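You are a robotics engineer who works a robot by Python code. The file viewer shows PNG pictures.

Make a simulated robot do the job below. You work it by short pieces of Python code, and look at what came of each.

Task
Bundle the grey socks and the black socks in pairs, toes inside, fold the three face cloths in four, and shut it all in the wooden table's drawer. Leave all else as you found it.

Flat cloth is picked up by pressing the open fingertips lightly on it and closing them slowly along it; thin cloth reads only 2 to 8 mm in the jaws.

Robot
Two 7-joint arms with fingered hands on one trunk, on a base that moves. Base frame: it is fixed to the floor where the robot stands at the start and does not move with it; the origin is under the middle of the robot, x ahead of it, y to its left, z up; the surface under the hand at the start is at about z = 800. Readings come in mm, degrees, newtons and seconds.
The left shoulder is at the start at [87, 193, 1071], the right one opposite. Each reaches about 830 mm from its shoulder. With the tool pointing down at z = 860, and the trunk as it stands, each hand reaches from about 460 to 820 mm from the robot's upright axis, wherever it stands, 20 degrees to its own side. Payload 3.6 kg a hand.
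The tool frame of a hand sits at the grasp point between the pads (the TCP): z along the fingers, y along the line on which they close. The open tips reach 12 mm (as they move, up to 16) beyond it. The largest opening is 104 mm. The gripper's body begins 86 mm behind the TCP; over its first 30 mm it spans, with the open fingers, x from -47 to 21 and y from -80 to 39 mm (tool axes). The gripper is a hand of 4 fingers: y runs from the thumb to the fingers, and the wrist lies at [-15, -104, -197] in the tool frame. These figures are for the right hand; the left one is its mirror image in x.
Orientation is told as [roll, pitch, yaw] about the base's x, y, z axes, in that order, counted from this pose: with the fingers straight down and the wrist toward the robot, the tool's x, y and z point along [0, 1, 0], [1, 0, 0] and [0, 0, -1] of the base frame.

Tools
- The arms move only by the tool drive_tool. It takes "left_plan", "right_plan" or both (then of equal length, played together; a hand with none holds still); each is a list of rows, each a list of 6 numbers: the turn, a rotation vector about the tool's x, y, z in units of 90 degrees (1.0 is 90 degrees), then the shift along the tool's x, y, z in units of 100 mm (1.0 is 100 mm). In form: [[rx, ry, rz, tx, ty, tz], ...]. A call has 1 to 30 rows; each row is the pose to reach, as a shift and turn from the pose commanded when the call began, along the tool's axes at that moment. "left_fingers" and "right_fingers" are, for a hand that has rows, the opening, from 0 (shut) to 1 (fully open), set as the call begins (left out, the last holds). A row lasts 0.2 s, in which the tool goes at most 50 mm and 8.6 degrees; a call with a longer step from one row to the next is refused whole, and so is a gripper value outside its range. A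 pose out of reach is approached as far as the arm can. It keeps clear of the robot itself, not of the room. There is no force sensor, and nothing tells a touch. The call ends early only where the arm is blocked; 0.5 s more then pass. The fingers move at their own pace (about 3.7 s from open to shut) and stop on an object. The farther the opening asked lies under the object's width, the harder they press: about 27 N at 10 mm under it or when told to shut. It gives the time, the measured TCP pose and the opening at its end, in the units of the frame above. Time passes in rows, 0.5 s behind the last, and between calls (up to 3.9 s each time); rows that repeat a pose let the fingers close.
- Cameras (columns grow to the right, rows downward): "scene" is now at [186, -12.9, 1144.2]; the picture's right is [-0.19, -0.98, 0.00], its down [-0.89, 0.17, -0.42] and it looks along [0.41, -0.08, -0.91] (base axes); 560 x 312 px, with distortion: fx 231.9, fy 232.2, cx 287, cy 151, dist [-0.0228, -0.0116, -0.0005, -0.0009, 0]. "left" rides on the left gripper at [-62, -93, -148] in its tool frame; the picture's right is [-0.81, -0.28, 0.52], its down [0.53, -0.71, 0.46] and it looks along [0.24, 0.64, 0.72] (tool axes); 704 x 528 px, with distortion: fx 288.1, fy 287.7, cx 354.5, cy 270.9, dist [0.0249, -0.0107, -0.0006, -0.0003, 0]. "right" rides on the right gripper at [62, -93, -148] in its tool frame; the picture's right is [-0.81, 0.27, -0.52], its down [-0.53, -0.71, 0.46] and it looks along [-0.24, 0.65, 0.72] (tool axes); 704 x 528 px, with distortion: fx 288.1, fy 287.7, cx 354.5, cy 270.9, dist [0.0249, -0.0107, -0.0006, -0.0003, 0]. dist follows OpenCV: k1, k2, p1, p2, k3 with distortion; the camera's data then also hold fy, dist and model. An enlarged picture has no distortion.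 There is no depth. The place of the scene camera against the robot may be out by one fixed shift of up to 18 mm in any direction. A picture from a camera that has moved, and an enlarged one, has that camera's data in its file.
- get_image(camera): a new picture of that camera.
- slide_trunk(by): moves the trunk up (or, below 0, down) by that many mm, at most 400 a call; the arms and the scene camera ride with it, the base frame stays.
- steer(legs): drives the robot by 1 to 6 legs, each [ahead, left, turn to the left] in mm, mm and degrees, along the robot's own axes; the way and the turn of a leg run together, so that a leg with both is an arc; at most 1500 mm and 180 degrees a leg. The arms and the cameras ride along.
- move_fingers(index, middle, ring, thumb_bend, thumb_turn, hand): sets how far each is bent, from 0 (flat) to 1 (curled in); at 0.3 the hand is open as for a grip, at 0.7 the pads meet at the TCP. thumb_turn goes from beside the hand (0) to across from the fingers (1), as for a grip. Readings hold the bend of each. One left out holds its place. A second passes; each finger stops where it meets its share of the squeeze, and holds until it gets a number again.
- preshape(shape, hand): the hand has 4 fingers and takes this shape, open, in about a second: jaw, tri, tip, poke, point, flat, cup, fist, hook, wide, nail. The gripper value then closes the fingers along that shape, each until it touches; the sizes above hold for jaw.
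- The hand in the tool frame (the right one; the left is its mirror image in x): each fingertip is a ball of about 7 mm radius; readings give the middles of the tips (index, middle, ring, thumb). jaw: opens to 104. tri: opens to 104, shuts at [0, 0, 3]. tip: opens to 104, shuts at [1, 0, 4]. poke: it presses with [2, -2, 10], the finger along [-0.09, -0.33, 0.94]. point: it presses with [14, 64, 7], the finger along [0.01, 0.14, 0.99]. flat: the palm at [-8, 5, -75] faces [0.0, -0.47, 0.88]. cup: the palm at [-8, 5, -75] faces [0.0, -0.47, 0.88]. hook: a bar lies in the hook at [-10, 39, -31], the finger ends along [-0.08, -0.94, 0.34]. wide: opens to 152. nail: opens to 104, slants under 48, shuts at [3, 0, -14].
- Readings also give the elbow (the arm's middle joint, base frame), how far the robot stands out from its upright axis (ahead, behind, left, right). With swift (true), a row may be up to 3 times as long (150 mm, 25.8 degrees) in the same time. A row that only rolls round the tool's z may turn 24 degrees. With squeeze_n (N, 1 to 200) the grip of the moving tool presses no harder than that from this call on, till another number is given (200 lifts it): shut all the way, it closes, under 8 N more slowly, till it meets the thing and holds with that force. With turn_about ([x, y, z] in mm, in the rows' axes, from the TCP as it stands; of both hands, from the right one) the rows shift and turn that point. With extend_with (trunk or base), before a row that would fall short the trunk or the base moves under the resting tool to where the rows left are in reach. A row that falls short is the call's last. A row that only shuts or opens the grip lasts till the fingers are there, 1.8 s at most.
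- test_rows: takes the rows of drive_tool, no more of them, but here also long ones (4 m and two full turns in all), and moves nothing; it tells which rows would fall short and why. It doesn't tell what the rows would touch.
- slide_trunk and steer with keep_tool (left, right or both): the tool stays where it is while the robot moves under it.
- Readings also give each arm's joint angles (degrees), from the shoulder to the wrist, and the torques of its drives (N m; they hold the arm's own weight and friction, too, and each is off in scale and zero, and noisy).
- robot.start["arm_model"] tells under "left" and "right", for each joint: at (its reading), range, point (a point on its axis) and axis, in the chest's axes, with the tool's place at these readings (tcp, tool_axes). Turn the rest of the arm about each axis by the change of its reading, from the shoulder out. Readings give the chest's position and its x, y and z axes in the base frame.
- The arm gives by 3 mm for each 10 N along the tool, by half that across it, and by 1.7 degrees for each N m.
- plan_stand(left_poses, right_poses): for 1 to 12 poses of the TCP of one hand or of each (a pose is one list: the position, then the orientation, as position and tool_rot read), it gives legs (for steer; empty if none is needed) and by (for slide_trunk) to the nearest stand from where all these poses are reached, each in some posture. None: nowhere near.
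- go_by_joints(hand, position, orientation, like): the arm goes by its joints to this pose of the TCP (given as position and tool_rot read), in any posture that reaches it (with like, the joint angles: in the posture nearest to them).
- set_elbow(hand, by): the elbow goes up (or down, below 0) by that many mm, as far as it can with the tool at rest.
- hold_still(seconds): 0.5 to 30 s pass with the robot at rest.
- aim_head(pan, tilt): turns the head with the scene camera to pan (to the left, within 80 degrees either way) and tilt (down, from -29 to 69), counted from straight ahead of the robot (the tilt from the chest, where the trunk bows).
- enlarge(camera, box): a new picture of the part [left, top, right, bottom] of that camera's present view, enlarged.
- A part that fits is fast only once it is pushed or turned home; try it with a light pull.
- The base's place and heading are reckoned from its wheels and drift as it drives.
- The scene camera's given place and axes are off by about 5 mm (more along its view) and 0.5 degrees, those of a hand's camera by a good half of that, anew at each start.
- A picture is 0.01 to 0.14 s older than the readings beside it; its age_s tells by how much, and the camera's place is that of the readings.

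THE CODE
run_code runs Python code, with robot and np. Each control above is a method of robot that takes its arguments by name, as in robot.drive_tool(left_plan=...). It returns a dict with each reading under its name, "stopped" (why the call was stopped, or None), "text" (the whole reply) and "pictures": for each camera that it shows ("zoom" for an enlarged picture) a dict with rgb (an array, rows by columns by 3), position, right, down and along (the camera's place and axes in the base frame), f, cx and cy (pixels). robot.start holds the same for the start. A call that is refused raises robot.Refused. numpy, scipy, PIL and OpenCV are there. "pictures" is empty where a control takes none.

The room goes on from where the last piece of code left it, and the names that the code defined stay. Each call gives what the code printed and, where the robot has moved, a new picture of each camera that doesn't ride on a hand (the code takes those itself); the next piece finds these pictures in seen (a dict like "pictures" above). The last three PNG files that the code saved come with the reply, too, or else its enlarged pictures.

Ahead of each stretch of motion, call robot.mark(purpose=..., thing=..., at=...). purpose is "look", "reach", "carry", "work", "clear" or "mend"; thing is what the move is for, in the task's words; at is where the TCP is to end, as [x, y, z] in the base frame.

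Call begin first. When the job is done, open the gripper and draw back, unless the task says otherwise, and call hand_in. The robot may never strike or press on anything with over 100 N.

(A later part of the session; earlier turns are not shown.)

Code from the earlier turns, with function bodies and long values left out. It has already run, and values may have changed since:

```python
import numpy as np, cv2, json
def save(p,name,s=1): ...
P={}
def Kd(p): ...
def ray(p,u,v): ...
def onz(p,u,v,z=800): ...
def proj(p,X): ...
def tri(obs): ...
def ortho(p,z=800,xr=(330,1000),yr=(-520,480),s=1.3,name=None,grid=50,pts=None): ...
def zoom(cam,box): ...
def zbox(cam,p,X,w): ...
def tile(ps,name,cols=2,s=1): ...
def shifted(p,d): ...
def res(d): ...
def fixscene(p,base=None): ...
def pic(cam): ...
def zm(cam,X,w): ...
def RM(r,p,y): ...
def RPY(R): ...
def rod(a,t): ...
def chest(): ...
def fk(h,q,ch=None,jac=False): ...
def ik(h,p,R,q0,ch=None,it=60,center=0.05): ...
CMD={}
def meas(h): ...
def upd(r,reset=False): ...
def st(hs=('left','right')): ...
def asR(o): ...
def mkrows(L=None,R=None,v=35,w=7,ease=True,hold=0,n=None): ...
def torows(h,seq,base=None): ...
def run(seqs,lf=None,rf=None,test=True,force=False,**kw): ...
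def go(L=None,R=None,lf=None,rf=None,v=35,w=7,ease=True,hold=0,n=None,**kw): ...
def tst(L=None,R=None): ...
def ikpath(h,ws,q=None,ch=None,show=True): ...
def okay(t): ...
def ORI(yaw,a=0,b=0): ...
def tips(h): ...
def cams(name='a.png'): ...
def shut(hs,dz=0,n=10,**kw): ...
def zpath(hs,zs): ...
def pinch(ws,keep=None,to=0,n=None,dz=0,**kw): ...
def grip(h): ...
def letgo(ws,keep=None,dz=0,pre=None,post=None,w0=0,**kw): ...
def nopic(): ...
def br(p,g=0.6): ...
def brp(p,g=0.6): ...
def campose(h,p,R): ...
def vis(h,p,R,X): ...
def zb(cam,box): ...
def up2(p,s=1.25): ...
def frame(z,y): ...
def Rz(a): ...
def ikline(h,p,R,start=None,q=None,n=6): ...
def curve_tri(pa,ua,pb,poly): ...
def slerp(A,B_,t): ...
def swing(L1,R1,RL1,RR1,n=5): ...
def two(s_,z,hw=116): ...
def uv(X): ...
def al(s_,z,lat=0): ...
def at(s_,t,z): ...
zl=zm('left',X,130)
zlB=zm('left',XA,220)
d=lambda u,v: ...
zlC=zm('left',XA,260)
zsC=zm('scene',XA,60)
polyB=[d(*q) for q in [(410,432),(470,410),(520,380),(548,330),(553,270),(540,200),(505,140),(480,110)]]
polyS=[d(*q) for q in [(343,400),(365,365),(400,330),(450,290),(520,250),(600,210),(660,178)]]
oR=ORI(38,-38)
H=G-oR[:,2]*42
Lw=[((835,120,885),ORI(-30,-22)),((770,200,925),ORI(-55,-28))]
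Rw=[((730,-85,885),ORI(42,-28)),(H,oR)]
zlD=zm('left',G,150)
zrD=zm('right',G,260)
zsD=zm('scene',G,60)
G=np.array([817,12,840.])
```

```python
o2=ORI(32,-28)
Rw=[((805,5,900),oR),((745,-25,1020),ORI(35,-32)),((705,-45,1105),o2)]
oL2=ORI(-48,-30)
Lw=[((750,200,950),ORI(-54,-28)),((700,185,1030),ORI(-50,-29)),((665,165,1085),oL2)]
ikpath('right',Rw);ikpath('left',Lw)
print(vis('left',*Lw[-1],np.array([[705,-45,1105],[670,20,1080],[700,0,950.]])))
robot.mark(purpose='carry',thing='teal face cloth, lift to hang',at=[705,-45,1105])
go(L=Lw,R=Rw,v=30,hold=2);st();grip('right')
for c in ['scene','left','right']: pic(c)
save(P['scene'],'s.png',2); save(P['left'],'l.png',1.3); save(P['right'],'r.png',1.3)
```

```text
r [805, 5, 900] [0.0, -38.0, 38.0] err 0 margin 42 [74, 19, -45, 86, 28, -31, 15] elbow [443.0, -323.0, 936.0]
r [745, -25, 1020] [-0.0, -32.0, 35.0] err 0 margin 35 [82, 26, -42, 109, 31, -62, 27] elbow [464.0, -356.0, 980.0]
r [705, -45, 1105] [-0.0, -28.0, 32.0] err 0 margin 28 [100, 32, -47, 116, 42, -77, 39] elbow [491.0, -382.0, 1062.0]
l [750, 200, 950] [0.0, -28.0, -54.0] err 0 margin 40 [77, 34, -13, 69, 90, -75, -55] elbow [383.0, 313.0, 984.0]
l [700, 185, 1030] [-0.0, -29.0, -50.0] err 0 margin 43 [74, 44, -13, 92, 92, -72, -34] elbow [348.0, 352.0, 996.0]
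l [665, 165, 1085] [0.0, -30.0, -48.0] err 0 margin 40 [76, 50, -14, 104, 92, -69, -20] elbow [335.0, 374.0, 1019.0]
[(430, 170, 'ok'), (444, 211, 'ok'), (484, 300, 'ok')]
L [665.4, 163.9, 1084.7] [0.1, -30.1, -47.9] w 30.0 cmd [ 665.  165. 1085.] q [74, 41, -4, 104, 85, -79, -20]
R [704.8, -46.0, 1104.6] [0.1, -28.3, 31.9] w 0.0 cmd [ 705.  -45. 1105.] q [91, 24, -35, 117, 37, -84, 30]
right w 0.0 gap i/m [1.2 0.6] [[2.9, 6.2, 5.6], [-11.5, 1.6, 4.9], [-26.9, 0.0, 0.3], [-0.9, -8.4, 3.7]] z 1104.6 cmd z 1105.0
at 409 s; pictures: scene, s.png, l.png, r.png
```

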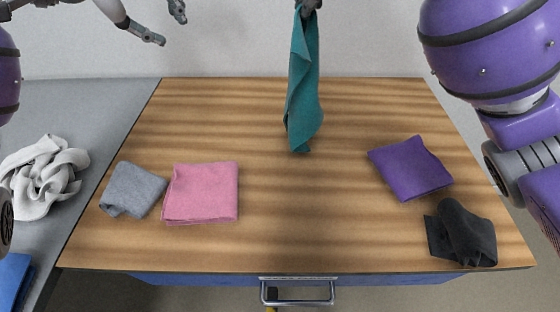

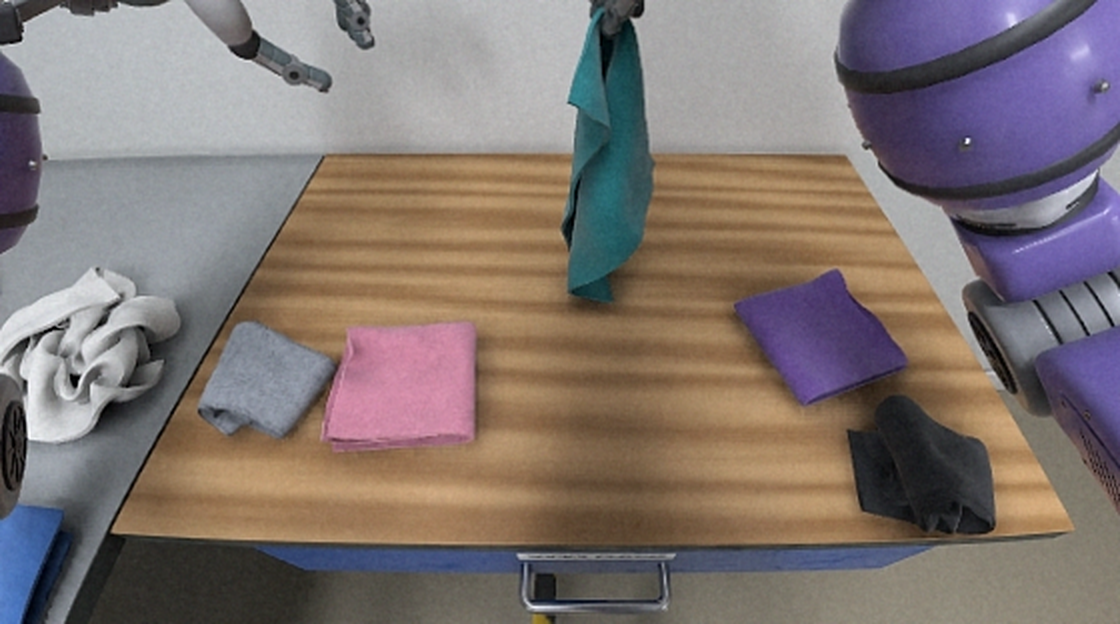

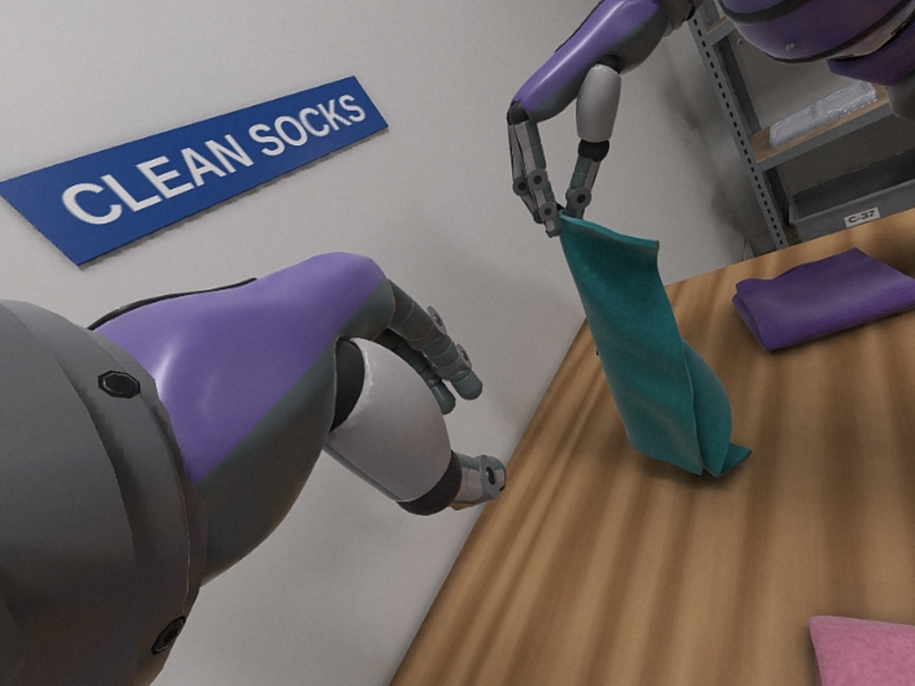

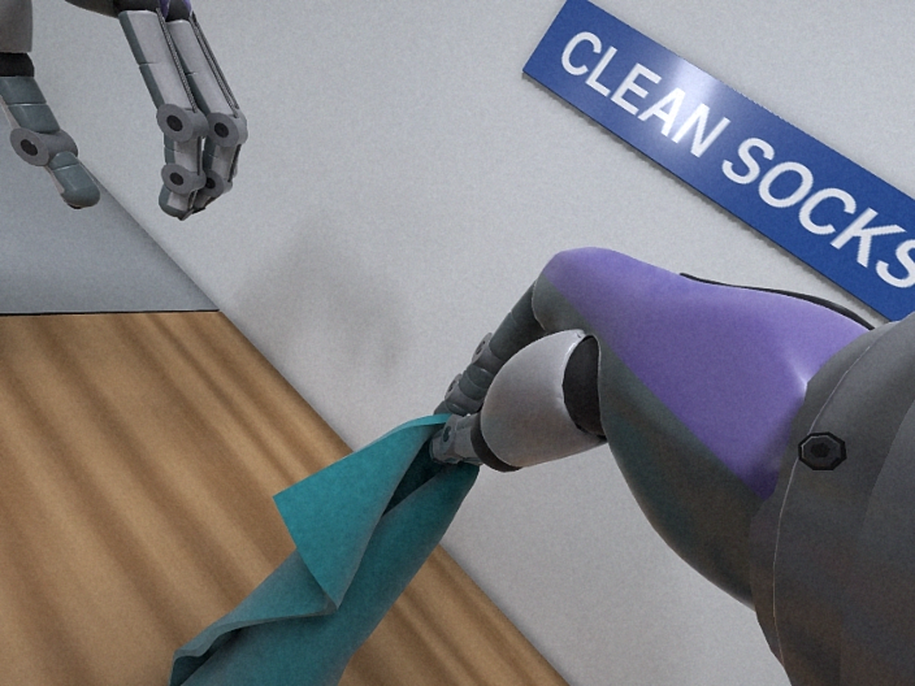

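```python
Xb=np.array([670,-35,1075.])
for c in ['scene','left','right']: pic(c)
zl=zm('left',Xb,190);zr=zm('right',Xb,280);zs=zb('scene',[250,0,370,90])
save(zl,'zl.png',1.3);save(zr,'zr.png',1.3);save(zs,'zs.png',1.3);grip('right')
```

```text
right w 0.0 gap i/m [1.2 0.6] [[2.9, 6.2, 5.6], [-11.5, 1.6, 4.9], [-26.9, 0.0, 0.3], [-0.9, -8.4, 3.7]] z 1104.6 cmd z 1105.0
at 412 s; pictures: zl.png, zr.png, zs.png
```

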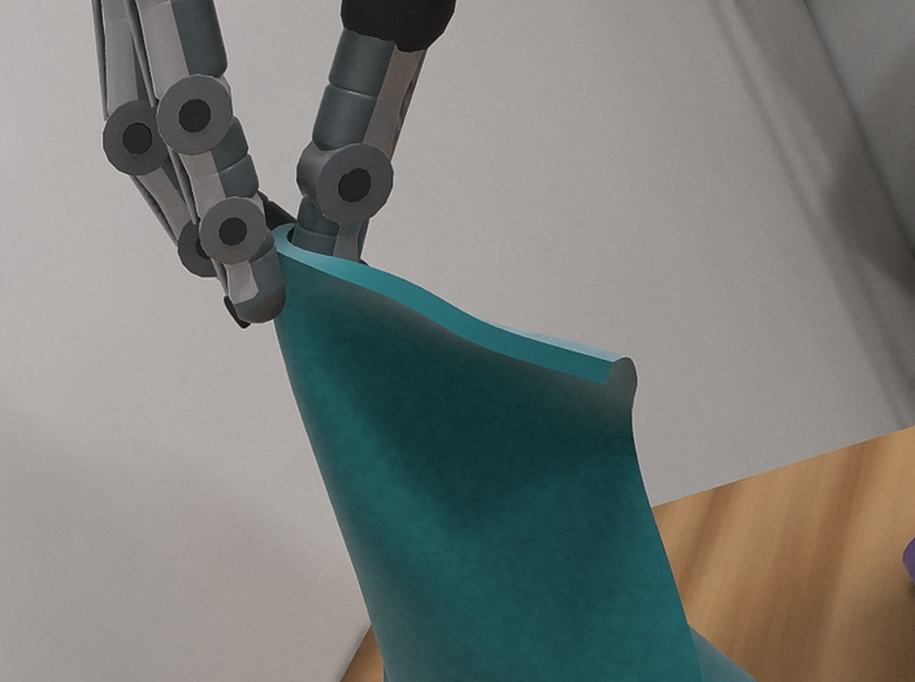

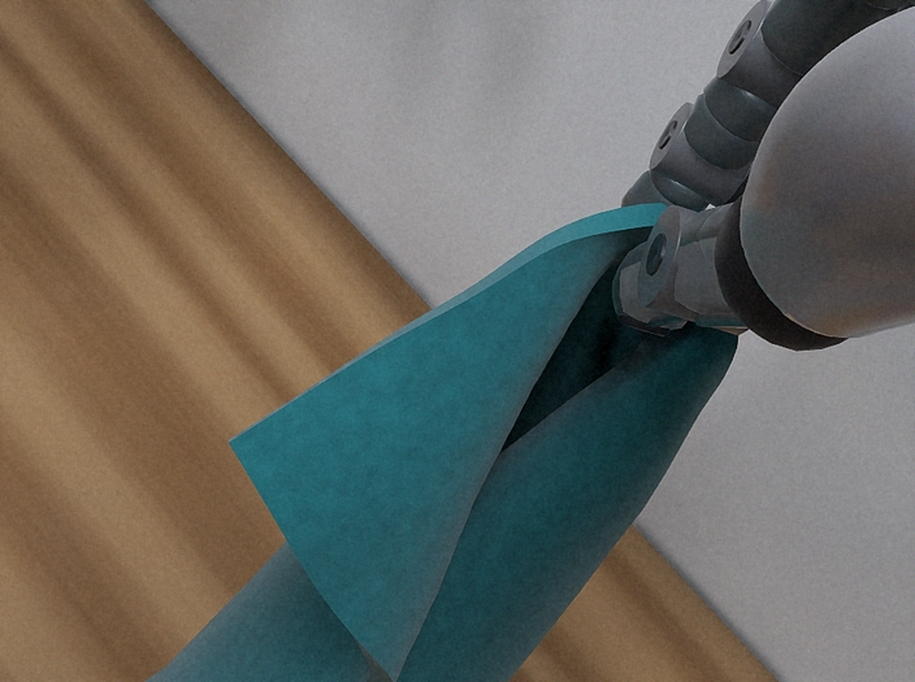

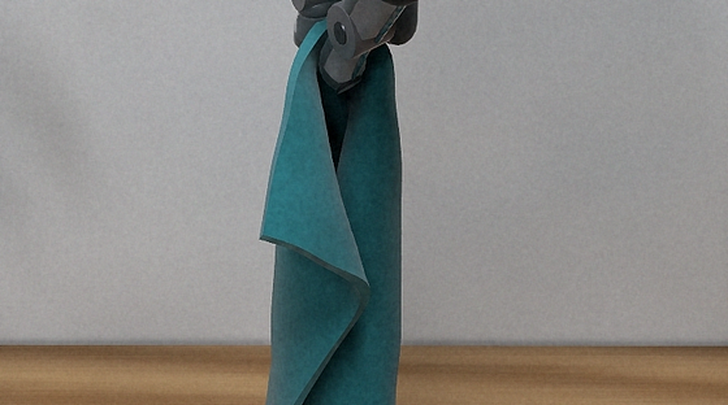

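```python
Bt,e=tri([(zl,*d(612,368)),(zr,*d(232,442)),(zs,*d(261,238))]);print(Bt,e)
print(tri([(zl,*d(612,368)),(zr,*d(232,442))]))
poly=[d(*q) for q in [(612,368),(540,352),(470,325),(400,290),(330,265),(285,245)]]
for q in [(300,402),(380,352),(450,305),(520,262),(580,228)]:
    print('top hem',q,curve_tri(zr,d(*q),zl,poly))
print('side hem',tri([(zr,*d(392,678)),(zs,*d(365,287))]))
poly=[d(*q) for q in [(261,238),(300,252),(340,270),(365,287)]]
for q in [(262,495),(290,542),(340,610)]:
    print('side',q,curve_tri(zr,d(*q),zs,poly))
print(tips('right'))
```

```text
[ 639.27140214  -25.26803848 1061.17845088] [1.4, 2.5, 1.5]
(array([ 639.50542329,  -26.39160557, 1060.43247645]), [1.8, 1.8])
top hem (300, 402) (array([ 647. ,  -27.8, 1065. ]), 0.1)
top hem (380, 352) (array([ 657.5,  -29.4, 1073.2]), 0.0)
top hem (450, 305) (array([ 666.6,  -30.9, 1082.4]), 0.1)
top hem (520, 262) (array([ 675.5,  -33.1, 1092. ]), 0.1)
top hem (580, 228) (array([ 684.8,  -35.1, 1099.9]), 0.1)
side hem (array([ 653.78086623,  -64.37691119, 1036.84260339]), [2.3, 2.3])
side (262, 495) (array([ 637.2,  -36.1, 1059.3]), 0.1)
side (290, 542) (array([ 639.5,  -43.2, 1055.2]), 0.0)
side (340, 610) (array([ 645.9,  -54.3, 1046.6]), 0.1)
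[[ 710.1  -39.2 1102.6]
 [ 714.   -53.8 1101. ]
 [ 719.2  -68.7 1104.3]
 [ 700.5  -49.7 1097.4]]
at 412 s; pictures: none, as the robot has not moved
```

```python
Bt=np.array([639.3,-26,1060.7]);un=lambda a:np.array(a,float)/np.linalg.norm(a)
e1=un([0.77,-0.16,0.62]);e2=un([0.18,-0.9,-0.39]);nn=un(np.cross(e1,e2))
Pg=Bt+e1*21+e2*17;print(Pg,nn)
for zt,yt in [((0.35,-0.85,-0.4),(0.9,0.42,-0.1)),((0.35,-0.87,-0.35),(0.82,0.47,-0.35)),((0.3,-0.85,-0.45),(0.85,0.45,-0.25))]:
    Rg=frame(np.array(zt),np.array(yt));Tg=Pg-Rg[:,2]*3
    print('mis',np.degrees(np.arccos(Rg[:,1]@nn)).round(),'z off plane',np.degrees(np.arcsin(Rg[:,2]@nn)).round(),'phi',np.degrees(np.arctan2(Rg[:,2]@e1,Rg[:,2]@e2)).round())
    ikpath('left',[((Tg-Rg[:,2]*55+CMD['left'][0])/2,slerp(CMD['left'][1],Rg,.5)),(Tg-Rg[:,2]*55,Rg),(Tg,Rg)])
print(robot.start['arm_model']['left'])
```

```text
[ 658.51505424  -44.69738793 1067.05285391] [ 0.62173212  0.41278443 -0.66562616]
mis 37.0 z off plane 8.0 phi 9.0
l [652.0, 85.0, 1088.0] [-41.0, -22.0, -4.0] err 0 margin 23 [68, 42, -11, 121, 68, -66, 41] elbow [337.0, 343.0, 972.0]
l [638.0, 4.0, 1090.0] [-66.0, 6.0, 25.0] err 0 margin 10 [69, 30, -22, 134, 39, -81, 102] elbow [368.0, 287.0, 944.0]
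l [657.0, -42.0, 1068.0] [-66.0, 6.0, 25.0] err 0 margin 14 [69, 22, -29, 130, 29, -80, 102] elbow [382.0, 246.0, 929.0]
mis 22.0 z off plane 5.0 phi 11.0
l [652.0, 85.0, 1086.0] [-45.0, -16.0, 1.0] err 0 margin 23 [70, 43, -13, 121, 67, -68, 50] elbow [339.0, 347.0, 981.0]
l [638.0, 6.0, 1087.0] [-68.0, 20.0, 30.0] err 0 margin 11 [73, 30, -23, 133, 44, -88, 117] elbow [380.0, 290.0, 958.0]
l [657.0, -42.0, 1068.0] [-68.0, 20.0, 30.0] err 0 margin 16 [72, 21, -29, 128, 33, -88, 116] elbow [396.0, 241.0, 939.0]
mis 27.0 z off plane 8.0 phi 5.0
l [653.0, 85.0, 1089.0] [-41.0, -18.0, -2.0] err 0 margin 24 [73, 44, -16, 120, 67, -69, 47] elbow [346.0, 350.0, 991.0]
l [641.0, 4.0, 1093.0] [-62.0, 15.0, 27.0] err 0 margin 14 [80, 35, -29, 130, 48, -85, 113] elbow [390.0, 310.0, 991.0]
l [658.0, -42.0, 1068.0] [-62.0, 15.0, 27.0] err 0 margin 17 [79, 27, -35, 127, 38, -85, 114] elbow [406.0, 270.0, 972.0]
{'at': [76.56, 34.33, -39.53, 124.69, 30.51, -103.53, 50.76], 'range': [[-66.0, 170.0], [-23.0, 147.0], [-147.0, 147.0], [2.0, 144.0], [-164.0, 164.0], [-115.0, 115.0], [-172.0, 172.0]], 'point': [[20.0, 124.6, 0.0], [20.0, 192.6, 0.0], [95.2, 245.4, -18.0], [286.0, 353.2, -40.4], [311.9, 288.6, 26.6], [307.5, 141.2, 155.4], [359.5, 141.1, 137.6]], 'axis': [[0.0, -1.0, 0.0], [0.2323, 0.0, 0.9726], [-0.8032, -0.564, 0.1919], [0.2753, -0.6369, -0.7201], [0.0226, 0.7531, -0.6575], [-0.2508, -0.6324, -0.7329], [-0.9462, 0.0003, 0.3236]], 'slides': [False, False, False, False, False, False, False], 'tcp': [504.6, 126.1, 50.7], 'tool_axes': [[0.0003, 1.0, 0.0001], [0.8278, -0.0003, 0.561], [0.561, -0.0001, -0.8278]]}
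at 412 s; pictures: none, as the robot has not moved
```

```python
Rg=frame(np.array((0.33,-0.86,-0.39)),np.array((0.87,0.45,-0.2)));Tg=Pg-Rg[:,2]*3
Hh=Tg-Rg[:,2]*42
robot.mark(purpose='reach',thing='teal face cloth, near corner',at=Tg.round().tolist())
go(L=[((650,85,1088),slerp(CMD['left'][1],Rg,.55)),(Hh,Rg)],lf=30);st()
for c in ['left','right']: pic(c)
zl=zm('left',Pg,260);zr=zm('right',Pg,300)
save(zl,'zl.png',1.3);save(zr,'zr.png',1.3)
print([np.round(proj(z,np.array([Bt,Pg]))*1.3) for z in (zl,zr)]);print(tips('left'))
```

```text
L [643.9, -6.9, 1083.8] [-66.6, 12.2, 26.4] w 29.0 cmd [ 643.7   -6.  1084.6] q [67, 16, -16, 132, 34, -93, 97]
R [704.6, -45.7, 1104.6] [0.1, -28.3, 31.9] w 0.0 cmd [ 705.  -45. 1105.] q [91, 24, -35, 116, 37, -84, 30]
[array([[356., 391.],
       [462., 344.]]), array([[285., 329.],
       [455., 343.]])]
[[ 666.6   -2.  1083.4]
 [ 660.8    2.7 1067.6]
 [ 653.2   10.8 1053.2]
 [ 624.7  -19.8 1086.9]]
at 416 s; pictures: scene, zl.png, zr.png
```

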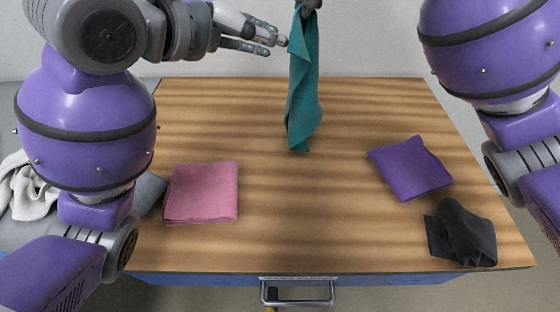

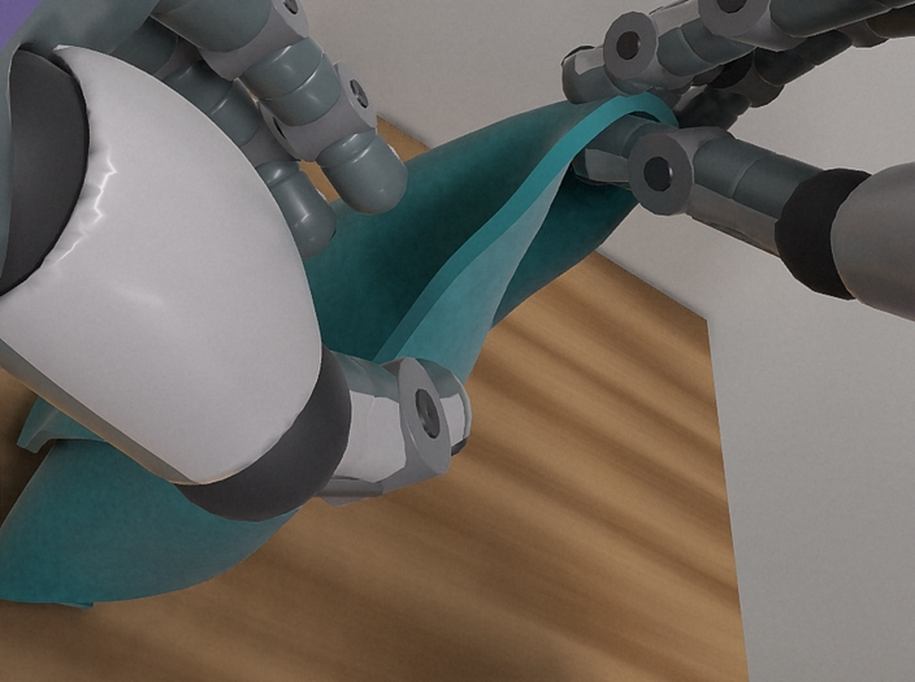

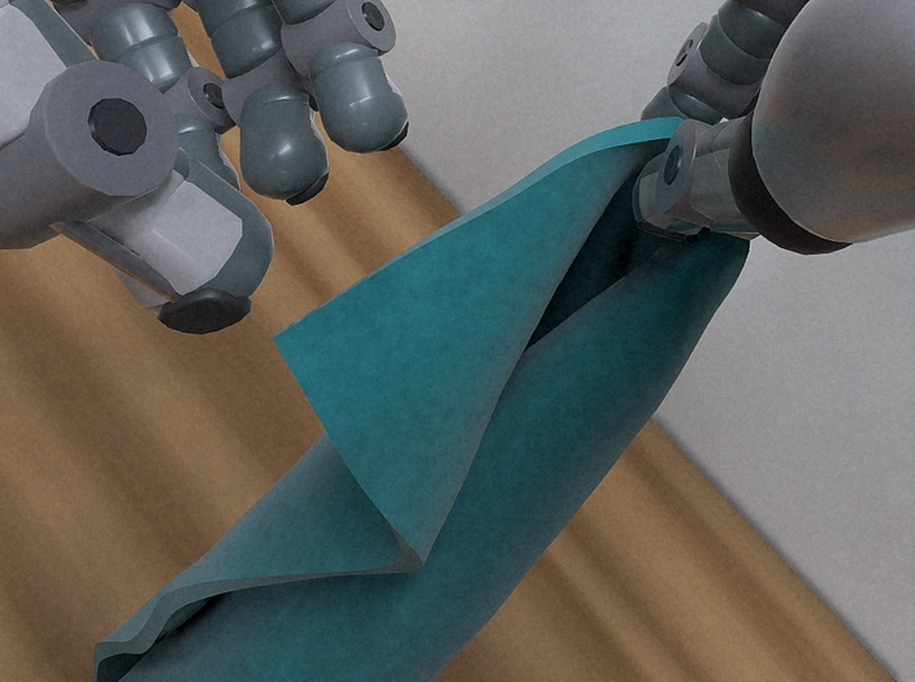

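```python
go(L=[(Tg,Rg)],v=18)
robot.mark(purpose='work',thing='teal face cloth, pinch the corner',at=Tg.round().tolist())
run({'left':[(Tg,Rg)]},lf=0,test=False,squeeze_n=18);grip('left')
for c in ['left','right']: pic(c)
zl=zm('left',Pg,260);zr=zm('right',Pg,300)
save(zl,'zl.png',1.1);save(zr,'zr.png',1.1)
```

```text
left w 3.4 gap i/m [ 8.3 12. ] [[-5.0, 9.4, 5.6], [10.8, 11.2, 4.4], [27.8, 8.8, 1.3], [-0.3, -12.3, 3.2]] z 1067.1 cmd z 1068.2
at 419 s; pictures: scene, zl.png, zr.png
```

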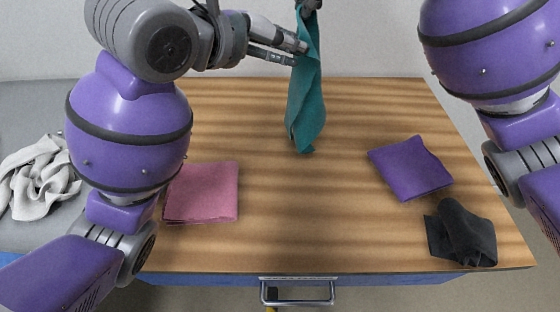

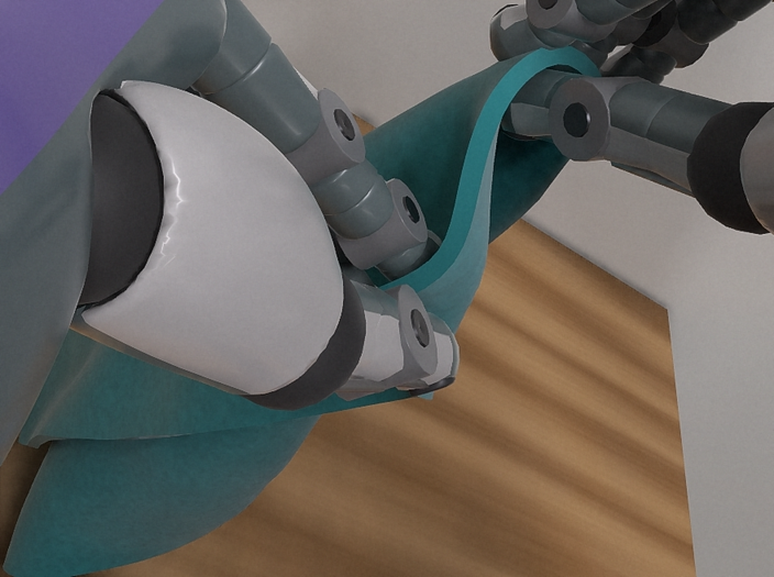

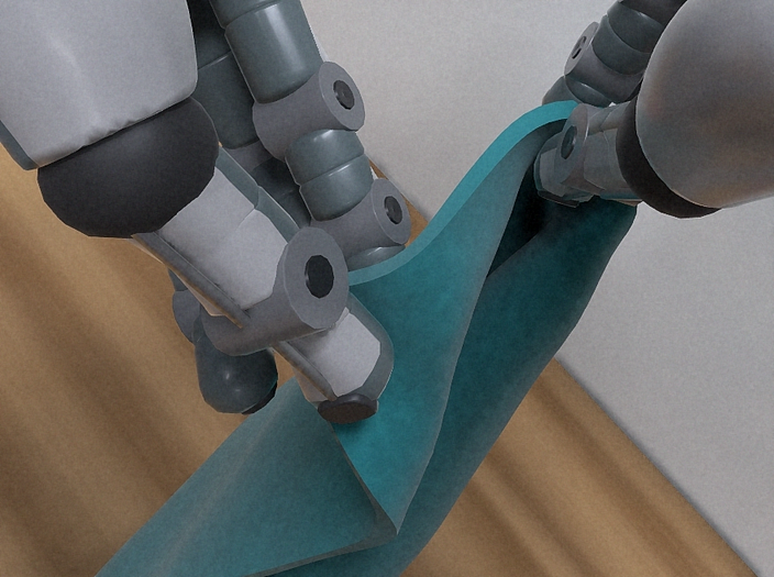

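```python
grip('left')
oH=ORI(-15,-25,-15)
p0,R0=CMD['right'];pl,Rl=CMD['left']
Rw=[(p0+[-6,-4,6],R0),(p0+[-22,-45,28],R0),((665,-190,1090),ORI(42,-32)),((640,-245,965),ORI(50,-35))]
Lw=[(pl,Rl),(pl+[2,4,8],slerp(Rl,oH,.05)),((675,-20,1125),slerp(Rl,oH,.55)),((690,-15,1160),oH)]
print(RPY(oH),oH[:,2])
ikpath('left',Lw);ikpath('right',Rw)
print(vis('right',*Rw[-1],np.array([[690,-15,900],[690,-15,1050],[690,-15,820.]])))
```

```text
left w 3.4 gap i/m [ 8.3 12. ] [[-5.0, 9.4, 5.6], [10.8, 11.2, 4.4], [27.8, 8.8, 1.3], [-0.3, -12.3, 3.2]] z 1067.1 cmd z 1068.2
[-12.70400804  -5.29102818 -53.13662107] [ 0.32732091 -0.35565457 -0.8754261 ]
l [658.0, -42.0, 1068.0] [-76.0, -9.0, -10.0] err 0 margin 15 [69, 19, -26, 129, 31, -86, 104] elbow [388.0, 230.0, 927.0]
l [660.0, -38.0, 1076.0] [-72.0, -10.0, -12.0] err 0 margin 16 [74, 23, -29, 128, 34, -84, 105] elbow [396.0, 253.0, 947.0]
l [675, -20, 1125] [-40.0, -13.0, -34.0] err 0 margin 24 [97, 35, -43, 120, 49, -76, 81] elbow [425.0, 310.0, 1057.0]
l [690, -15, 1160] [-13.0, -5.0, -53.0] err 0 margin 32 [113, 36, -53, 112, 57, -72, 53] elbow [437.0, 313.0, 1127.0]
r [699.0, -49.0, 1111.0] [0.0, 0.0, 0.0] err 0 margin 27 [99, 32, -45, 117, 43, -78, 39] elbow [490.0, -384.0, 1063.0]
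r [683.0, -90.0, 1133.0] [0.0, 0.0, 0.0] err 0 margin 22 [106, 43, -48, 122, 52, -74, 42] elbow [469.0, -434.0, 1100.0]
r [665, -190, 1090] [18.0, -27.0, 38.0] err 0 margin 45 [60, 32, 6, 99, 114, -70, -49] elbow [384.0, -412.0, 928.0]
r [640, -245, 965] [20.0, -29.0, 45.0] err 0 margin 22 [52, 26, 16, 81, 119, -93, -70] elbow [354.0, -389.0, 894.0]
[(271, 258, 'ok'), (297, 144, 'ok'), (259, 307, 'ok')]
at 419 s; pictures: none, as the robot has not moved
```

```python
R0=np.array([[0,1,0],[1,0,0],[0,0,-1.]])
import types,dis,builtins
def gl(co):
    s=set(i.argval for i in dis.get_instructions(co) if i.opname=='LOAD_GLOBAL')
    for c in co.co_consts:
        if isinstance(c,types.CodeType): s|=gl(c)
    return s
used=set()
for n_,f_ in list(globals().items()):
    if isinstance(f_,types.FunctionType) and f_.__globals__ is globals(): used|=gl(f_.__code__)
print(sorted(u for u in used if not hasattr(builtins,u) and not isinstance(globals().get(u),(types.FunctionType,types.ModuleType))))
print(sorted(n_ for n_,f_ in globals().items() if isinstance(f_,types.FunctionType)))
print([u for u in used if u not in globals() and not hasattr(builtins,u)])
print(RPY(CMD['right'][1]),RPY(oH))
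pr,Rr=CMD['right'];pl,Rl=CMD['left']
Rw=[(pr+[-6,-4,6],Rr),(pr+[-22,-45,28],Rr),((665,-190,1090),ORI(42,-32)),((640,-245,965),ORI(50,-35))]
ikpath('right',Rw)
print(vis('right',*Rw[-1],np.array([[690,-15,900],[690,-15,1050],[690,-15,820.]])))
```

```text
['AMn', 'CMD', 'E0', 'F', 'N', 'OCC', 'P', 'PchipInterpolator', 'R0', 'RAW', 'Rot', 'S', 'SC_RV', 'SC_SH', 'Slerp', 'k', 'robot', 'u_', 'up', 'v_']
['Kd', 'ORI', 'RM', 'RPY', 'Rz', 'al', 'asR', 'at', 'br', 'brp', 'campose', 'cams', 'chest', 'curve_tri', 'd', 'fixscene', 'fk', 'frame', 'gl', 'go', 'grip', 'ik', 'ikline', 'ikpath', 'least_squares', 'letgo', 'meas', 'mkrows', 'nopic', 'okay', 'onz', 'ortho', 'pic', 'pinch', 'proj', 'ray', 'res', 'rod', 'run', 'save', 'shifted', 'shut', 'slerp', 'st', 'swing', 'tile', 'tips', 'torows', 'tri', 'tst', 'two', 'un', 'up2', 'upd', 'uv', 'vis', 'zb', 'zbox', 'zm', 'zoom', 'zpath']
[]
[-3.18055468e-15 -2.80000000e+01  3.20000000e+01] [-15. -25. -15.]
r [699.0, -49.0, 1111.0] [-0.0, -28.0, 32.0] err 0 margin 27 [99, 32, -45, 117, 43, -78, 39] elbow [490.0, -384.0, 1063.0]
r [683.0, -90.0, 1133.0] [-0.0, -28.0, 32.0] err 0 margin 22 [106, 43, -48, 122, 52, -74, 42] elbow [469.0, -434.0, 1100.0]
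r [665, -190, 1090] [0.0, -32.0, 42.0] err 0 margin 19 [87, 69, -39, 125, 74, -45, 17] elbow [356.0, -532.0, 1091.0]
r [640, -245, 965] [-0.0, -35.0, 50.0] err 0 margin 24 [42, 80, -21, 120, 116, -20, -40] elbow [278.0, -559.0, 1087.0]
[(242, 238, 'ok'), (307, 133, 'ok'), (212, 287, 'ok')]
at 419 s; pictures: none, as the robot has not moved
```

```python
Rw[-1]=((650,-240,985),ORI(46,-33))
robot.mark(purpose='carry',thing='teal face cloth, hang it from its corner',at=[690,-15,1160])
letgo({'right':30},post=dict(L=Lw,R=Rw,v=30));st();grip('left')
for c in ['scene','left','right']: pic(c)
save(P['scene'],'s.png',2); save(P['left'],'l.png',1.3); save(P['right'],'r.png',1.3)
```

```text
L [690.7, -15.4, 1158.8] [-15.0, -24.9, -14.9] w 0.0 cmd [ 690.  -15. 1160.] q [99, 23, -32, 112, 48, -87, 41]
R [649.0, -240.4, 983.3] [0.1, -33.2, 45.7] w 29.2 cmd [ 650. -240.  985.] q [39, 49, 6, 122, 79, -56, -17]
left w 0.0 gap i/m [1.2 0.7] [[-5.4, 6.6, 4.6], [10.4, 3.1, 3.7], [27.8, 0.2, -0.4], [0.2, -7.5, 4.1]] z 1158.8 cmd z 1160.0
at 426 s; pictures: scene, s.png, l.png, r.png
```

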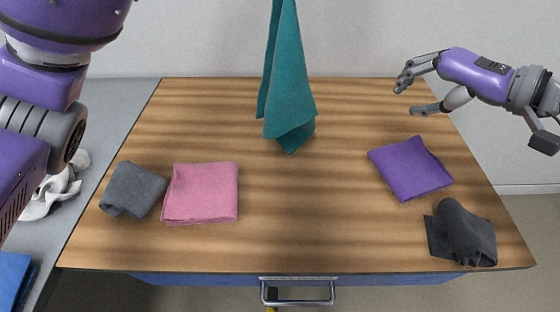

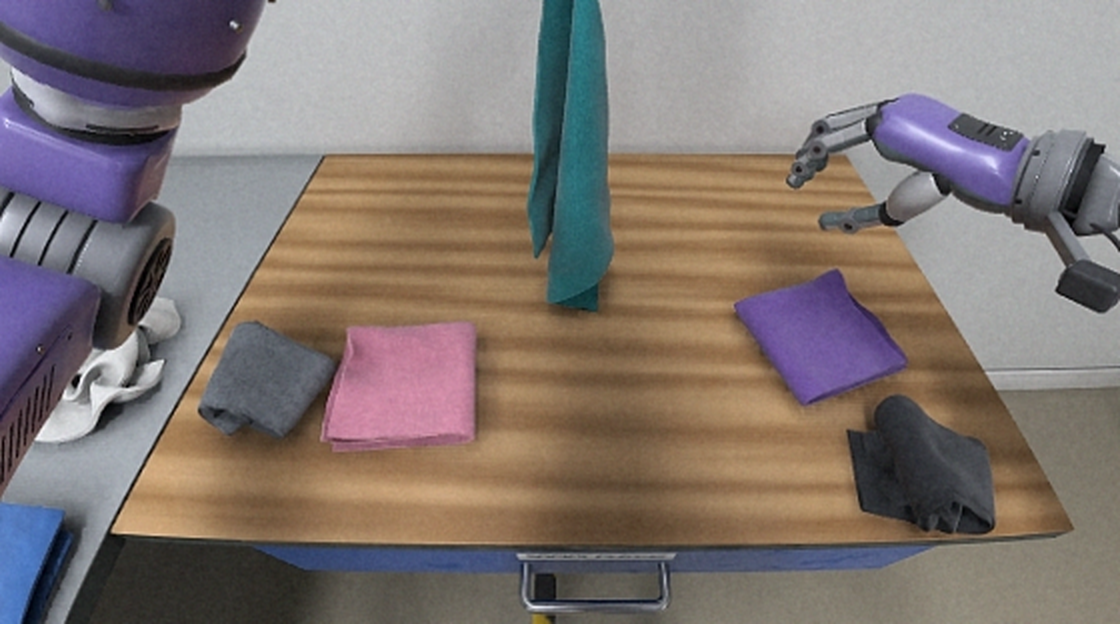

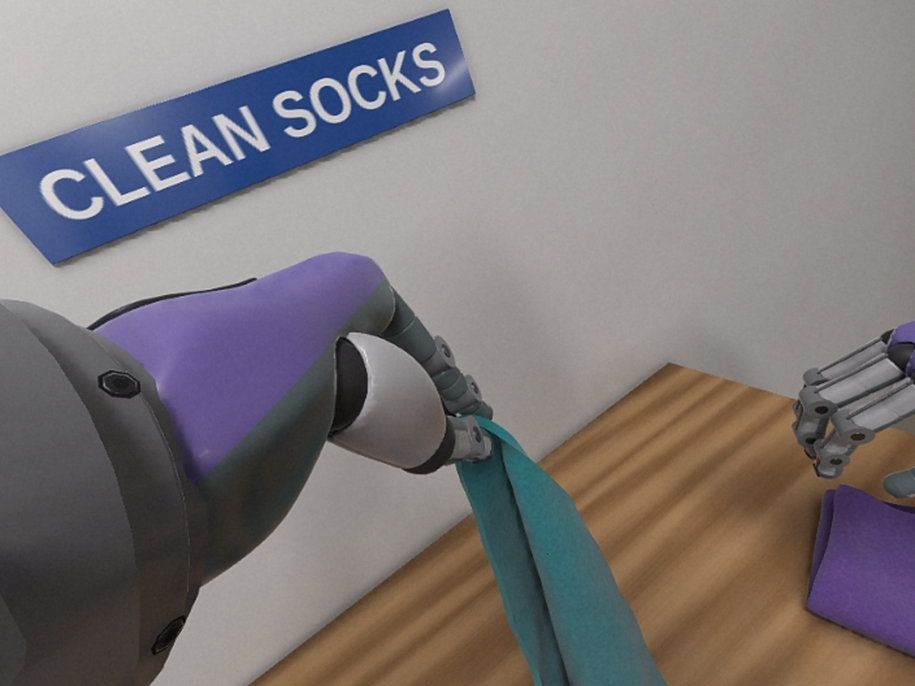

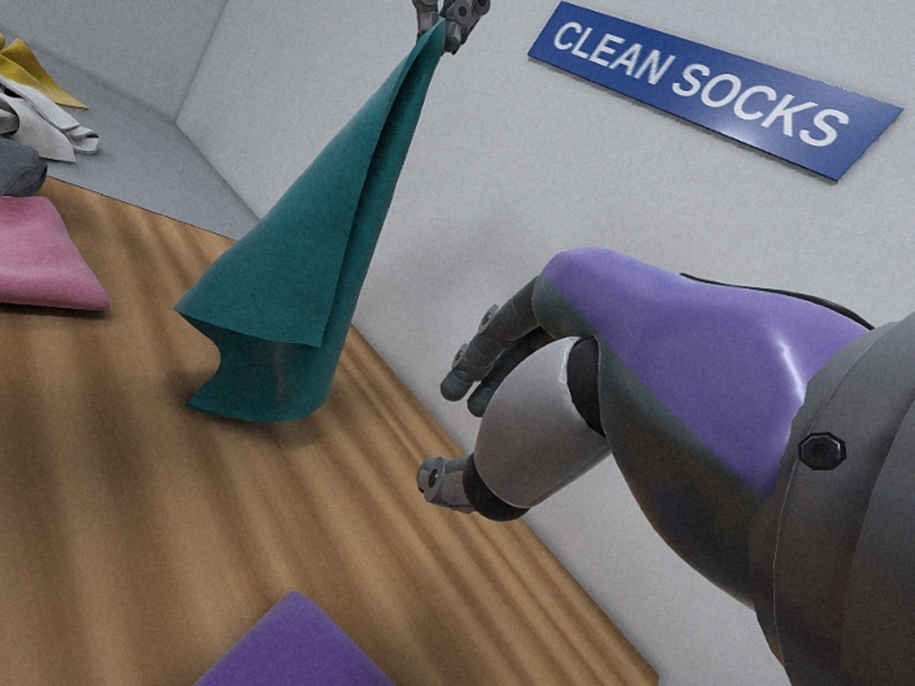

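```python
for c in ['scene','left','right']: pic(c)
Xc=np.array([690,-15,900.])
zr=zm('right',Xc,300);zs=zb('scene',[200,60,380,170]);zl=zb('left',[300,290,620,528])
save(zr,'zr.png',1.3);save(zs,'zs.png',1.5);save(zl,'zl.png',1.1)
```

```text
at 429 s; pictures: zr.png, zs.png, zl.png
```

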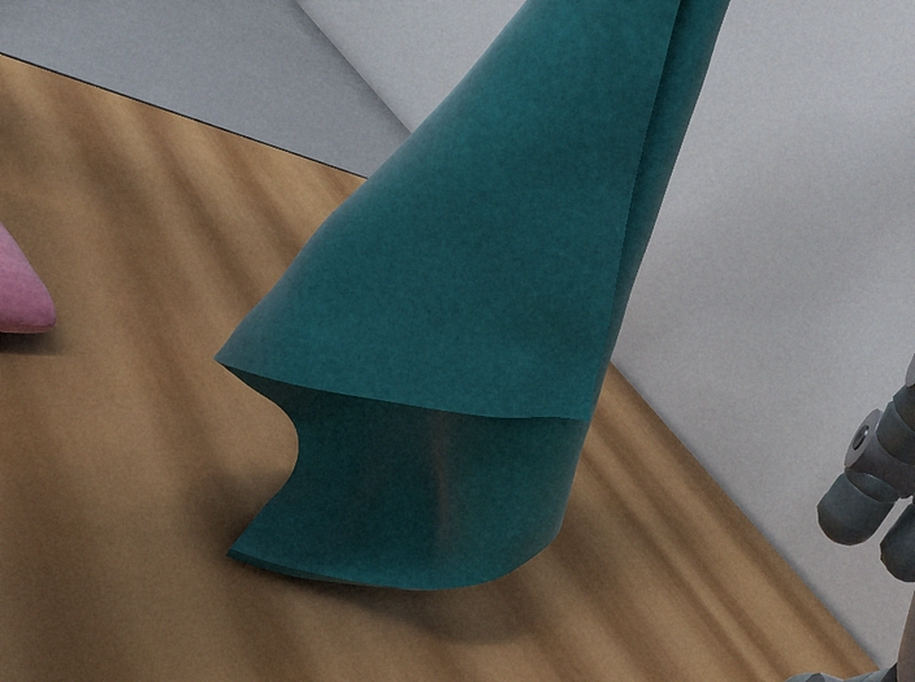

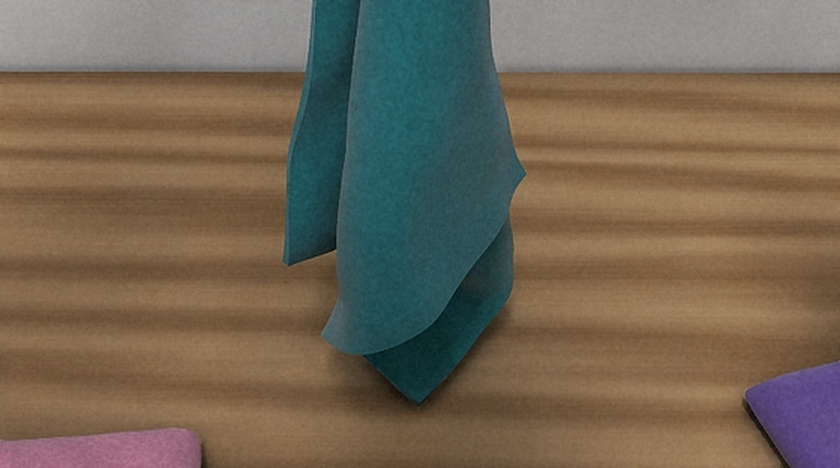

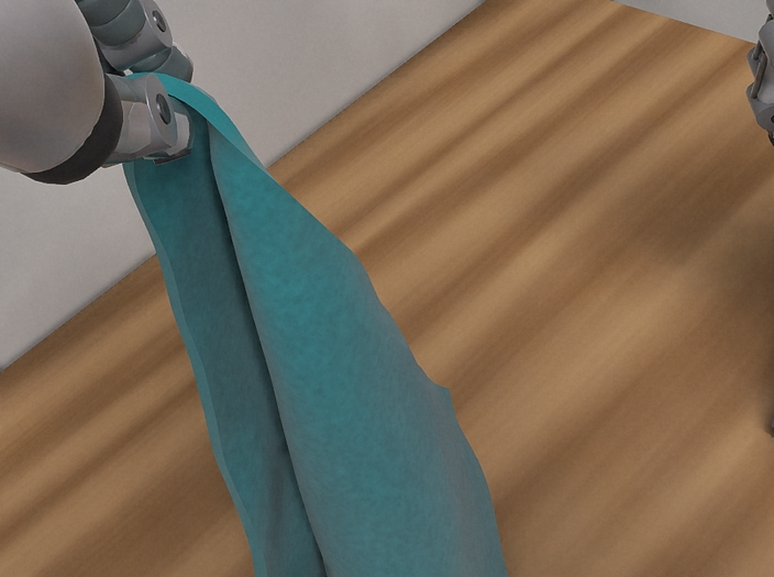

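```python
At,e=tri([(zr,*d(584,419)),(zs,526/1.5,174/1.5),(zl,448/1.1,389/1.1)]);print(At,e)
poly=[(u/1.5,v/1.5) for u,v in [(526,174),(510,200),(500,235),(465,280),(435,320),(400,345),(360,355),(322,335)]]
for q in [(540,418),(490,416),(430,408),(360,397),(290,380),(220,360)]:
    print('bottom',q,curve_tri(zr,d(*q),zs,poly))
poly=[(u/1.5,v/1.5) for u,v in [(526,174),(512,145),(498,90),(490,40),(490,0)]]
for q in [(598,370),(612,300),(632,210),(650,130)]:
    print('side',q,curve_tri(zr,d(*q),zs,poly))
pl,Rl=CMD['left']
for ang in (-60,-75,-90,-105):
    ikpath('left',[(pl,Rz(ang/2)@Rl),(pl,Rz(ang)@Rl)])
```

```text
[710.75813431 -80.69523573 916.25960276] [2.4, 0.7, 1.9]
bottom (540, 418) (array([697.5, -72.5, 907.2]), 0.0)
bottom (490, 416) (array([681.1, -69.1, 902.3]), 0.1)
bottom (430, 408) (array([665.9, -58.5, 894.4]), 0.2)
bottom (360, 397) (array([648.7, -47.2, 887.1]), 0.2)
bottom (290, 380) (array([631.8, -34.5, 881. ]), 0.1)
bottom (220, 360) (array([624.5,  -1.4, 863.6]), 0.6)
side (598, 370) (array([707.4, -73.7, 933.1]), 0.1)
side (612, 300) (array([701.9, -66.2, 958.5]), 0.1)
side (632, 210) (array([694.1, -59.2, 990.4]), 0.2)
side (650, 130) (array([ 686.1,  -55.8, 1017.5]), 0.0)
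l [690.0, -15.0, 1160.0] [-15.0, -25.0, -45.0] err 0 margin 42 [103, 28, -35, 94, 84, -73, 6] elbow [451.0, 283.0, 1083.0]
l [690.0, -15.0, 1160.0] [-15.0, -25.0, -75.0] err 0 margin 25 [112, 19, -36, 62, 107, -90, -31] elbow [479.0, 234.0, 1121.0]
l [690.0, -15.0, 1160.0] [-15.0, -25.0, -53.0] err 0 margin 39 [104, 26, -34, 87, 91, -76, -4] elbow [457.0, 273.0, 1087.0]
l [690.0, -15.0, 1160.0] [-15.0, -25.0, -90.0] err 0 margin 10 [121, 9, -37, 35, 111, -105, -51] elbow [492.0, 184.0, 1168.0]
l [690.0, -15.0, 1160.0] [-15.0, -25.0, -60.0] err 0 margin 35 [106, 24, -33, 80, 97, -80, -13] elbow [464.0, 261.0, 1093.0]
l [690.0, -15.0, 1160.0] [-15.0, -25.0, -105.0] err 25 margin 2 [125, 4, -38, 22, 110, -113, -63] elbow [493.0, 154.0, 1194.0]
l [690.0, -15.0, 1160.0] [-15.0, -25.0, -68.0] err 0 margin 30 [108, 21, -34, 71, 102, -85, -22] elbow [472.0, 247.0, 1104.0]
l [690.0, -15.0, 1160.0] [-15.0, -25.0, -120.0] err 67 margin 2 [127, 1, -39, 18, 110, -113, -72] elbow [491.0, 141.0, 1204.0]
at 429 s; pictures: none, as the robot has not moved
```

```python
oH2=Rz(-62)@Rl
Rg=frame(np.array((0.1,0.92,-0.38)),np.array((1,-0.1,0.)))
Lw=[((703,-5,1162),Rz(-31)@Rl),((715,0,1162),oH2)]
Rw=[((655,-210,975),slerp(CMD['right'][1],Rg,.5)),((660,-160,955),Rg)]
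ikpath('left',Lw);ikpath('right',Rw+[((668,-35,918),Rg)])
robot.mark(purpose='reach',thing='teal face cloth, second corner',at=[660,-160,955])
go(L=Lw,R=Rw,rf=34,w=4.5);st();grip('left')
```

```text
l [703, -5, 1162] [-15.0, -25.0, -46.0] err 0 margin 41 [104, 28, -34, 89, 86, -74, 2] elbow [454.0, 279.0, 1087.0]
l [715, 0, 1162] [-15.0, -25.0, -77.0] err 0 margin 19 [117, 14, -35, 45, 107, -96, -41] elbow [486.0, 212.0, 1150.0]
r [655, -210, 975] [40.0, -24.0, 13.0] err 0 margin 25 [40, 43, 3, 119, 76, -55, 17] elbow [299.0, -466.0, 924.0]
r [660, -160, 955] [68.0, -0.0, -6.0] err 0 margin 25 [38, 33, -1, 119, 65, -53, 53] elbow [291.0, -422.0, 887.0]
r [668, -35, 918] [68.0, -0.0, -6.0] err 0 margin 29 [43, 20, -19, 115, 41, -48, 63] elbow [317.0, -345.0, 859.0]
L [714.9, -0.6, 1161.0] [-15.2, -25.1, -76.8] w 0.0 cmd [ 715.    0. 1162.] q [115, 12, -27, 46, 99, -99, -40]
R [659.5, -160.5, 954.0] [67.8, -0.1, -6.4] w 32.4 cmd [ 660. -160.  955.] q [37, 29, 2, 119, 64, -56, 51]
left w 0.0 gap i/m [ 1.3 -0.6] [[-5.4, 6.6, 4.6], [10.4, 1.9, 3.3], [27.8, 0.2, -0.4], [0.7, -7.4, 3.5]] z 1161.0 cmd z 1162.0
at 434 s; pictures: scene
```

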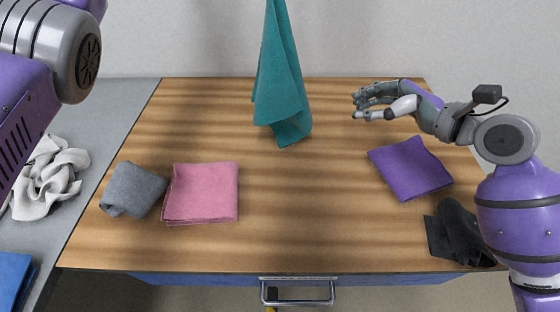

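```python
for c in ['scene','left','right']: pic(c)
Xc=np.array([680,-30,915.])
zr=zm('right',Xc,320);zs=zb('scene',[200,60,380,170]);zl=zm('left',Xc,220)
save(zr,'zr.png',1.3);save(zs,'zs.png',1.5);save(zl,'zl.png',1.1)
```

```text
at 434 s; pictures: zr.png, zs.png, zl.png
```

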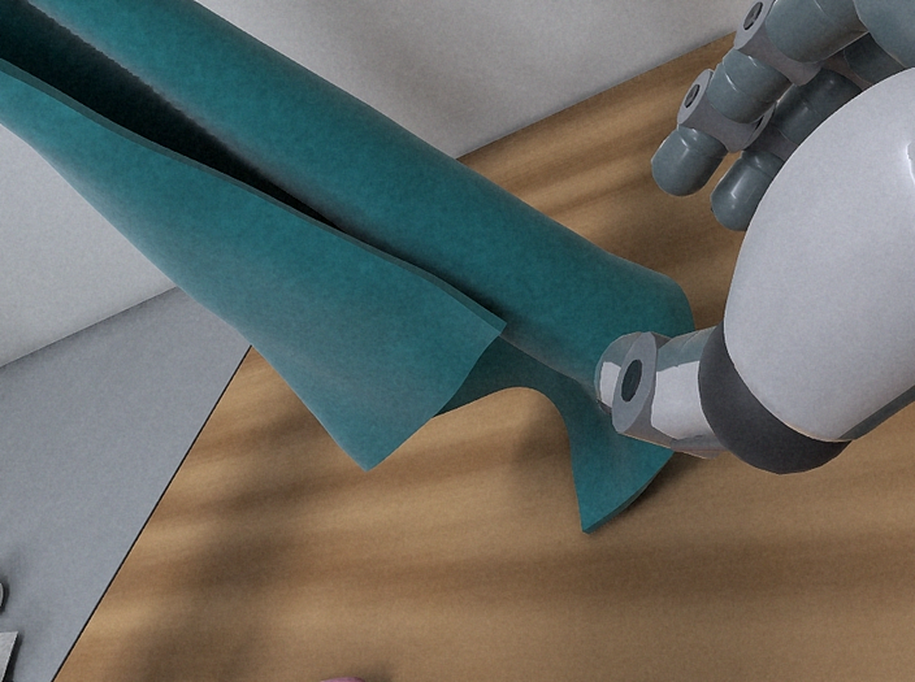

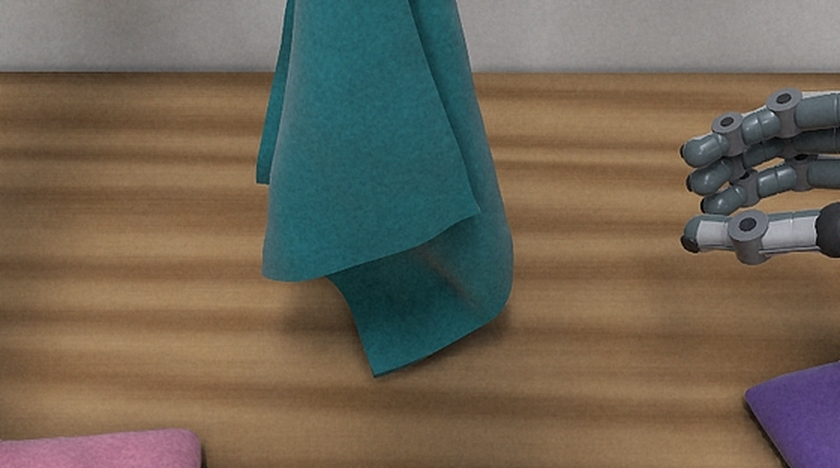

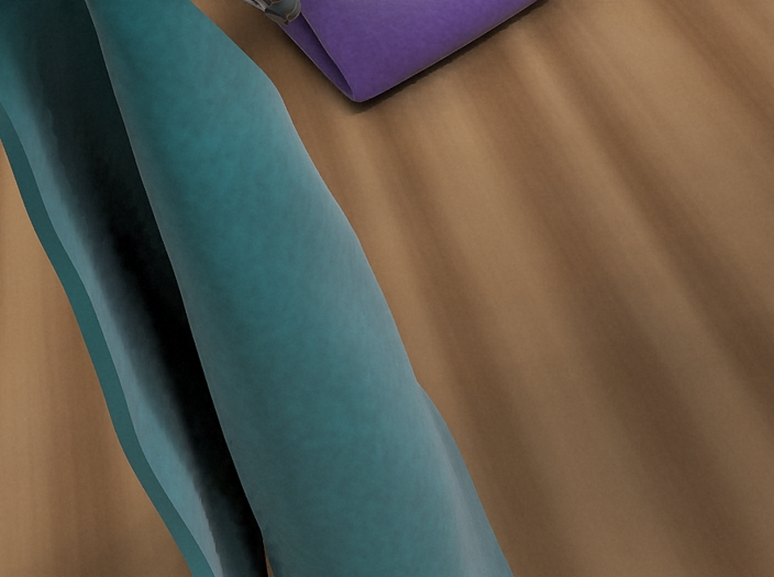

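```python
s15=lambda u,v:(u/1.5,v/1.5)
At,e=tri([(zr,*d(503,326)),(zs,*s15(478,213))]);print(At,e)
poly=[s15(*q) for q in [(478,213),(440,235),(400,253),(350,270),(300,281),(264,277)]]
for q in [(478,358),(455,397),(420,428),(390,455)]:
    print('bottom',q,curve_tri(zr,d(*q),zs,poly))
poly=[s15(*q) for q in [(478,213),(465,175),(447,135),(430,85),(408,0)]]
for q in [(470,303),(430,277),(370,250),(300,215),(220,172)]:
    print('side',q,curve_tri(zr,d(*q),zs,poly))
for c in ['scene','right']: pic(c)
zr2=zm('right',Xc,320);zs2=zb('scene',[200,60,380,170])
save(zr2,'zr.png',1.3);save(zs2,'zs.png',1.5)
```

```text
[679.90437545 -56.58796211 917.14540309] [1.4, 1.4]
bottom (478, 358) (array([670. , -50.7, 918.6]), 0.1)
bottom (455, 397) (array([665.2, -30.4, 906.9]), 0.0)
bottom (420, 428) (array([656.1, -17.3, 906.1]), 0.0)
bottom (390, 455) (array([650.8,   1. , 901. ]), 0.0)
side (470, 303) (array([682.9, -51.3, 929.9]), 0.2)
side (430, 277) (array([684.9, -45.4, 943.8]), 0.2)
side (370, 250) (array([684.1, -38. , 962.9]), 0.0)
side (300, 215) (array([683. , -31.3, 984.8]), 0.2)
side (220, 172) (array([ 682. ,  -25.5, 1009.1]), 0.3)
at 434 s; pictures: zr.png, zs.png
```

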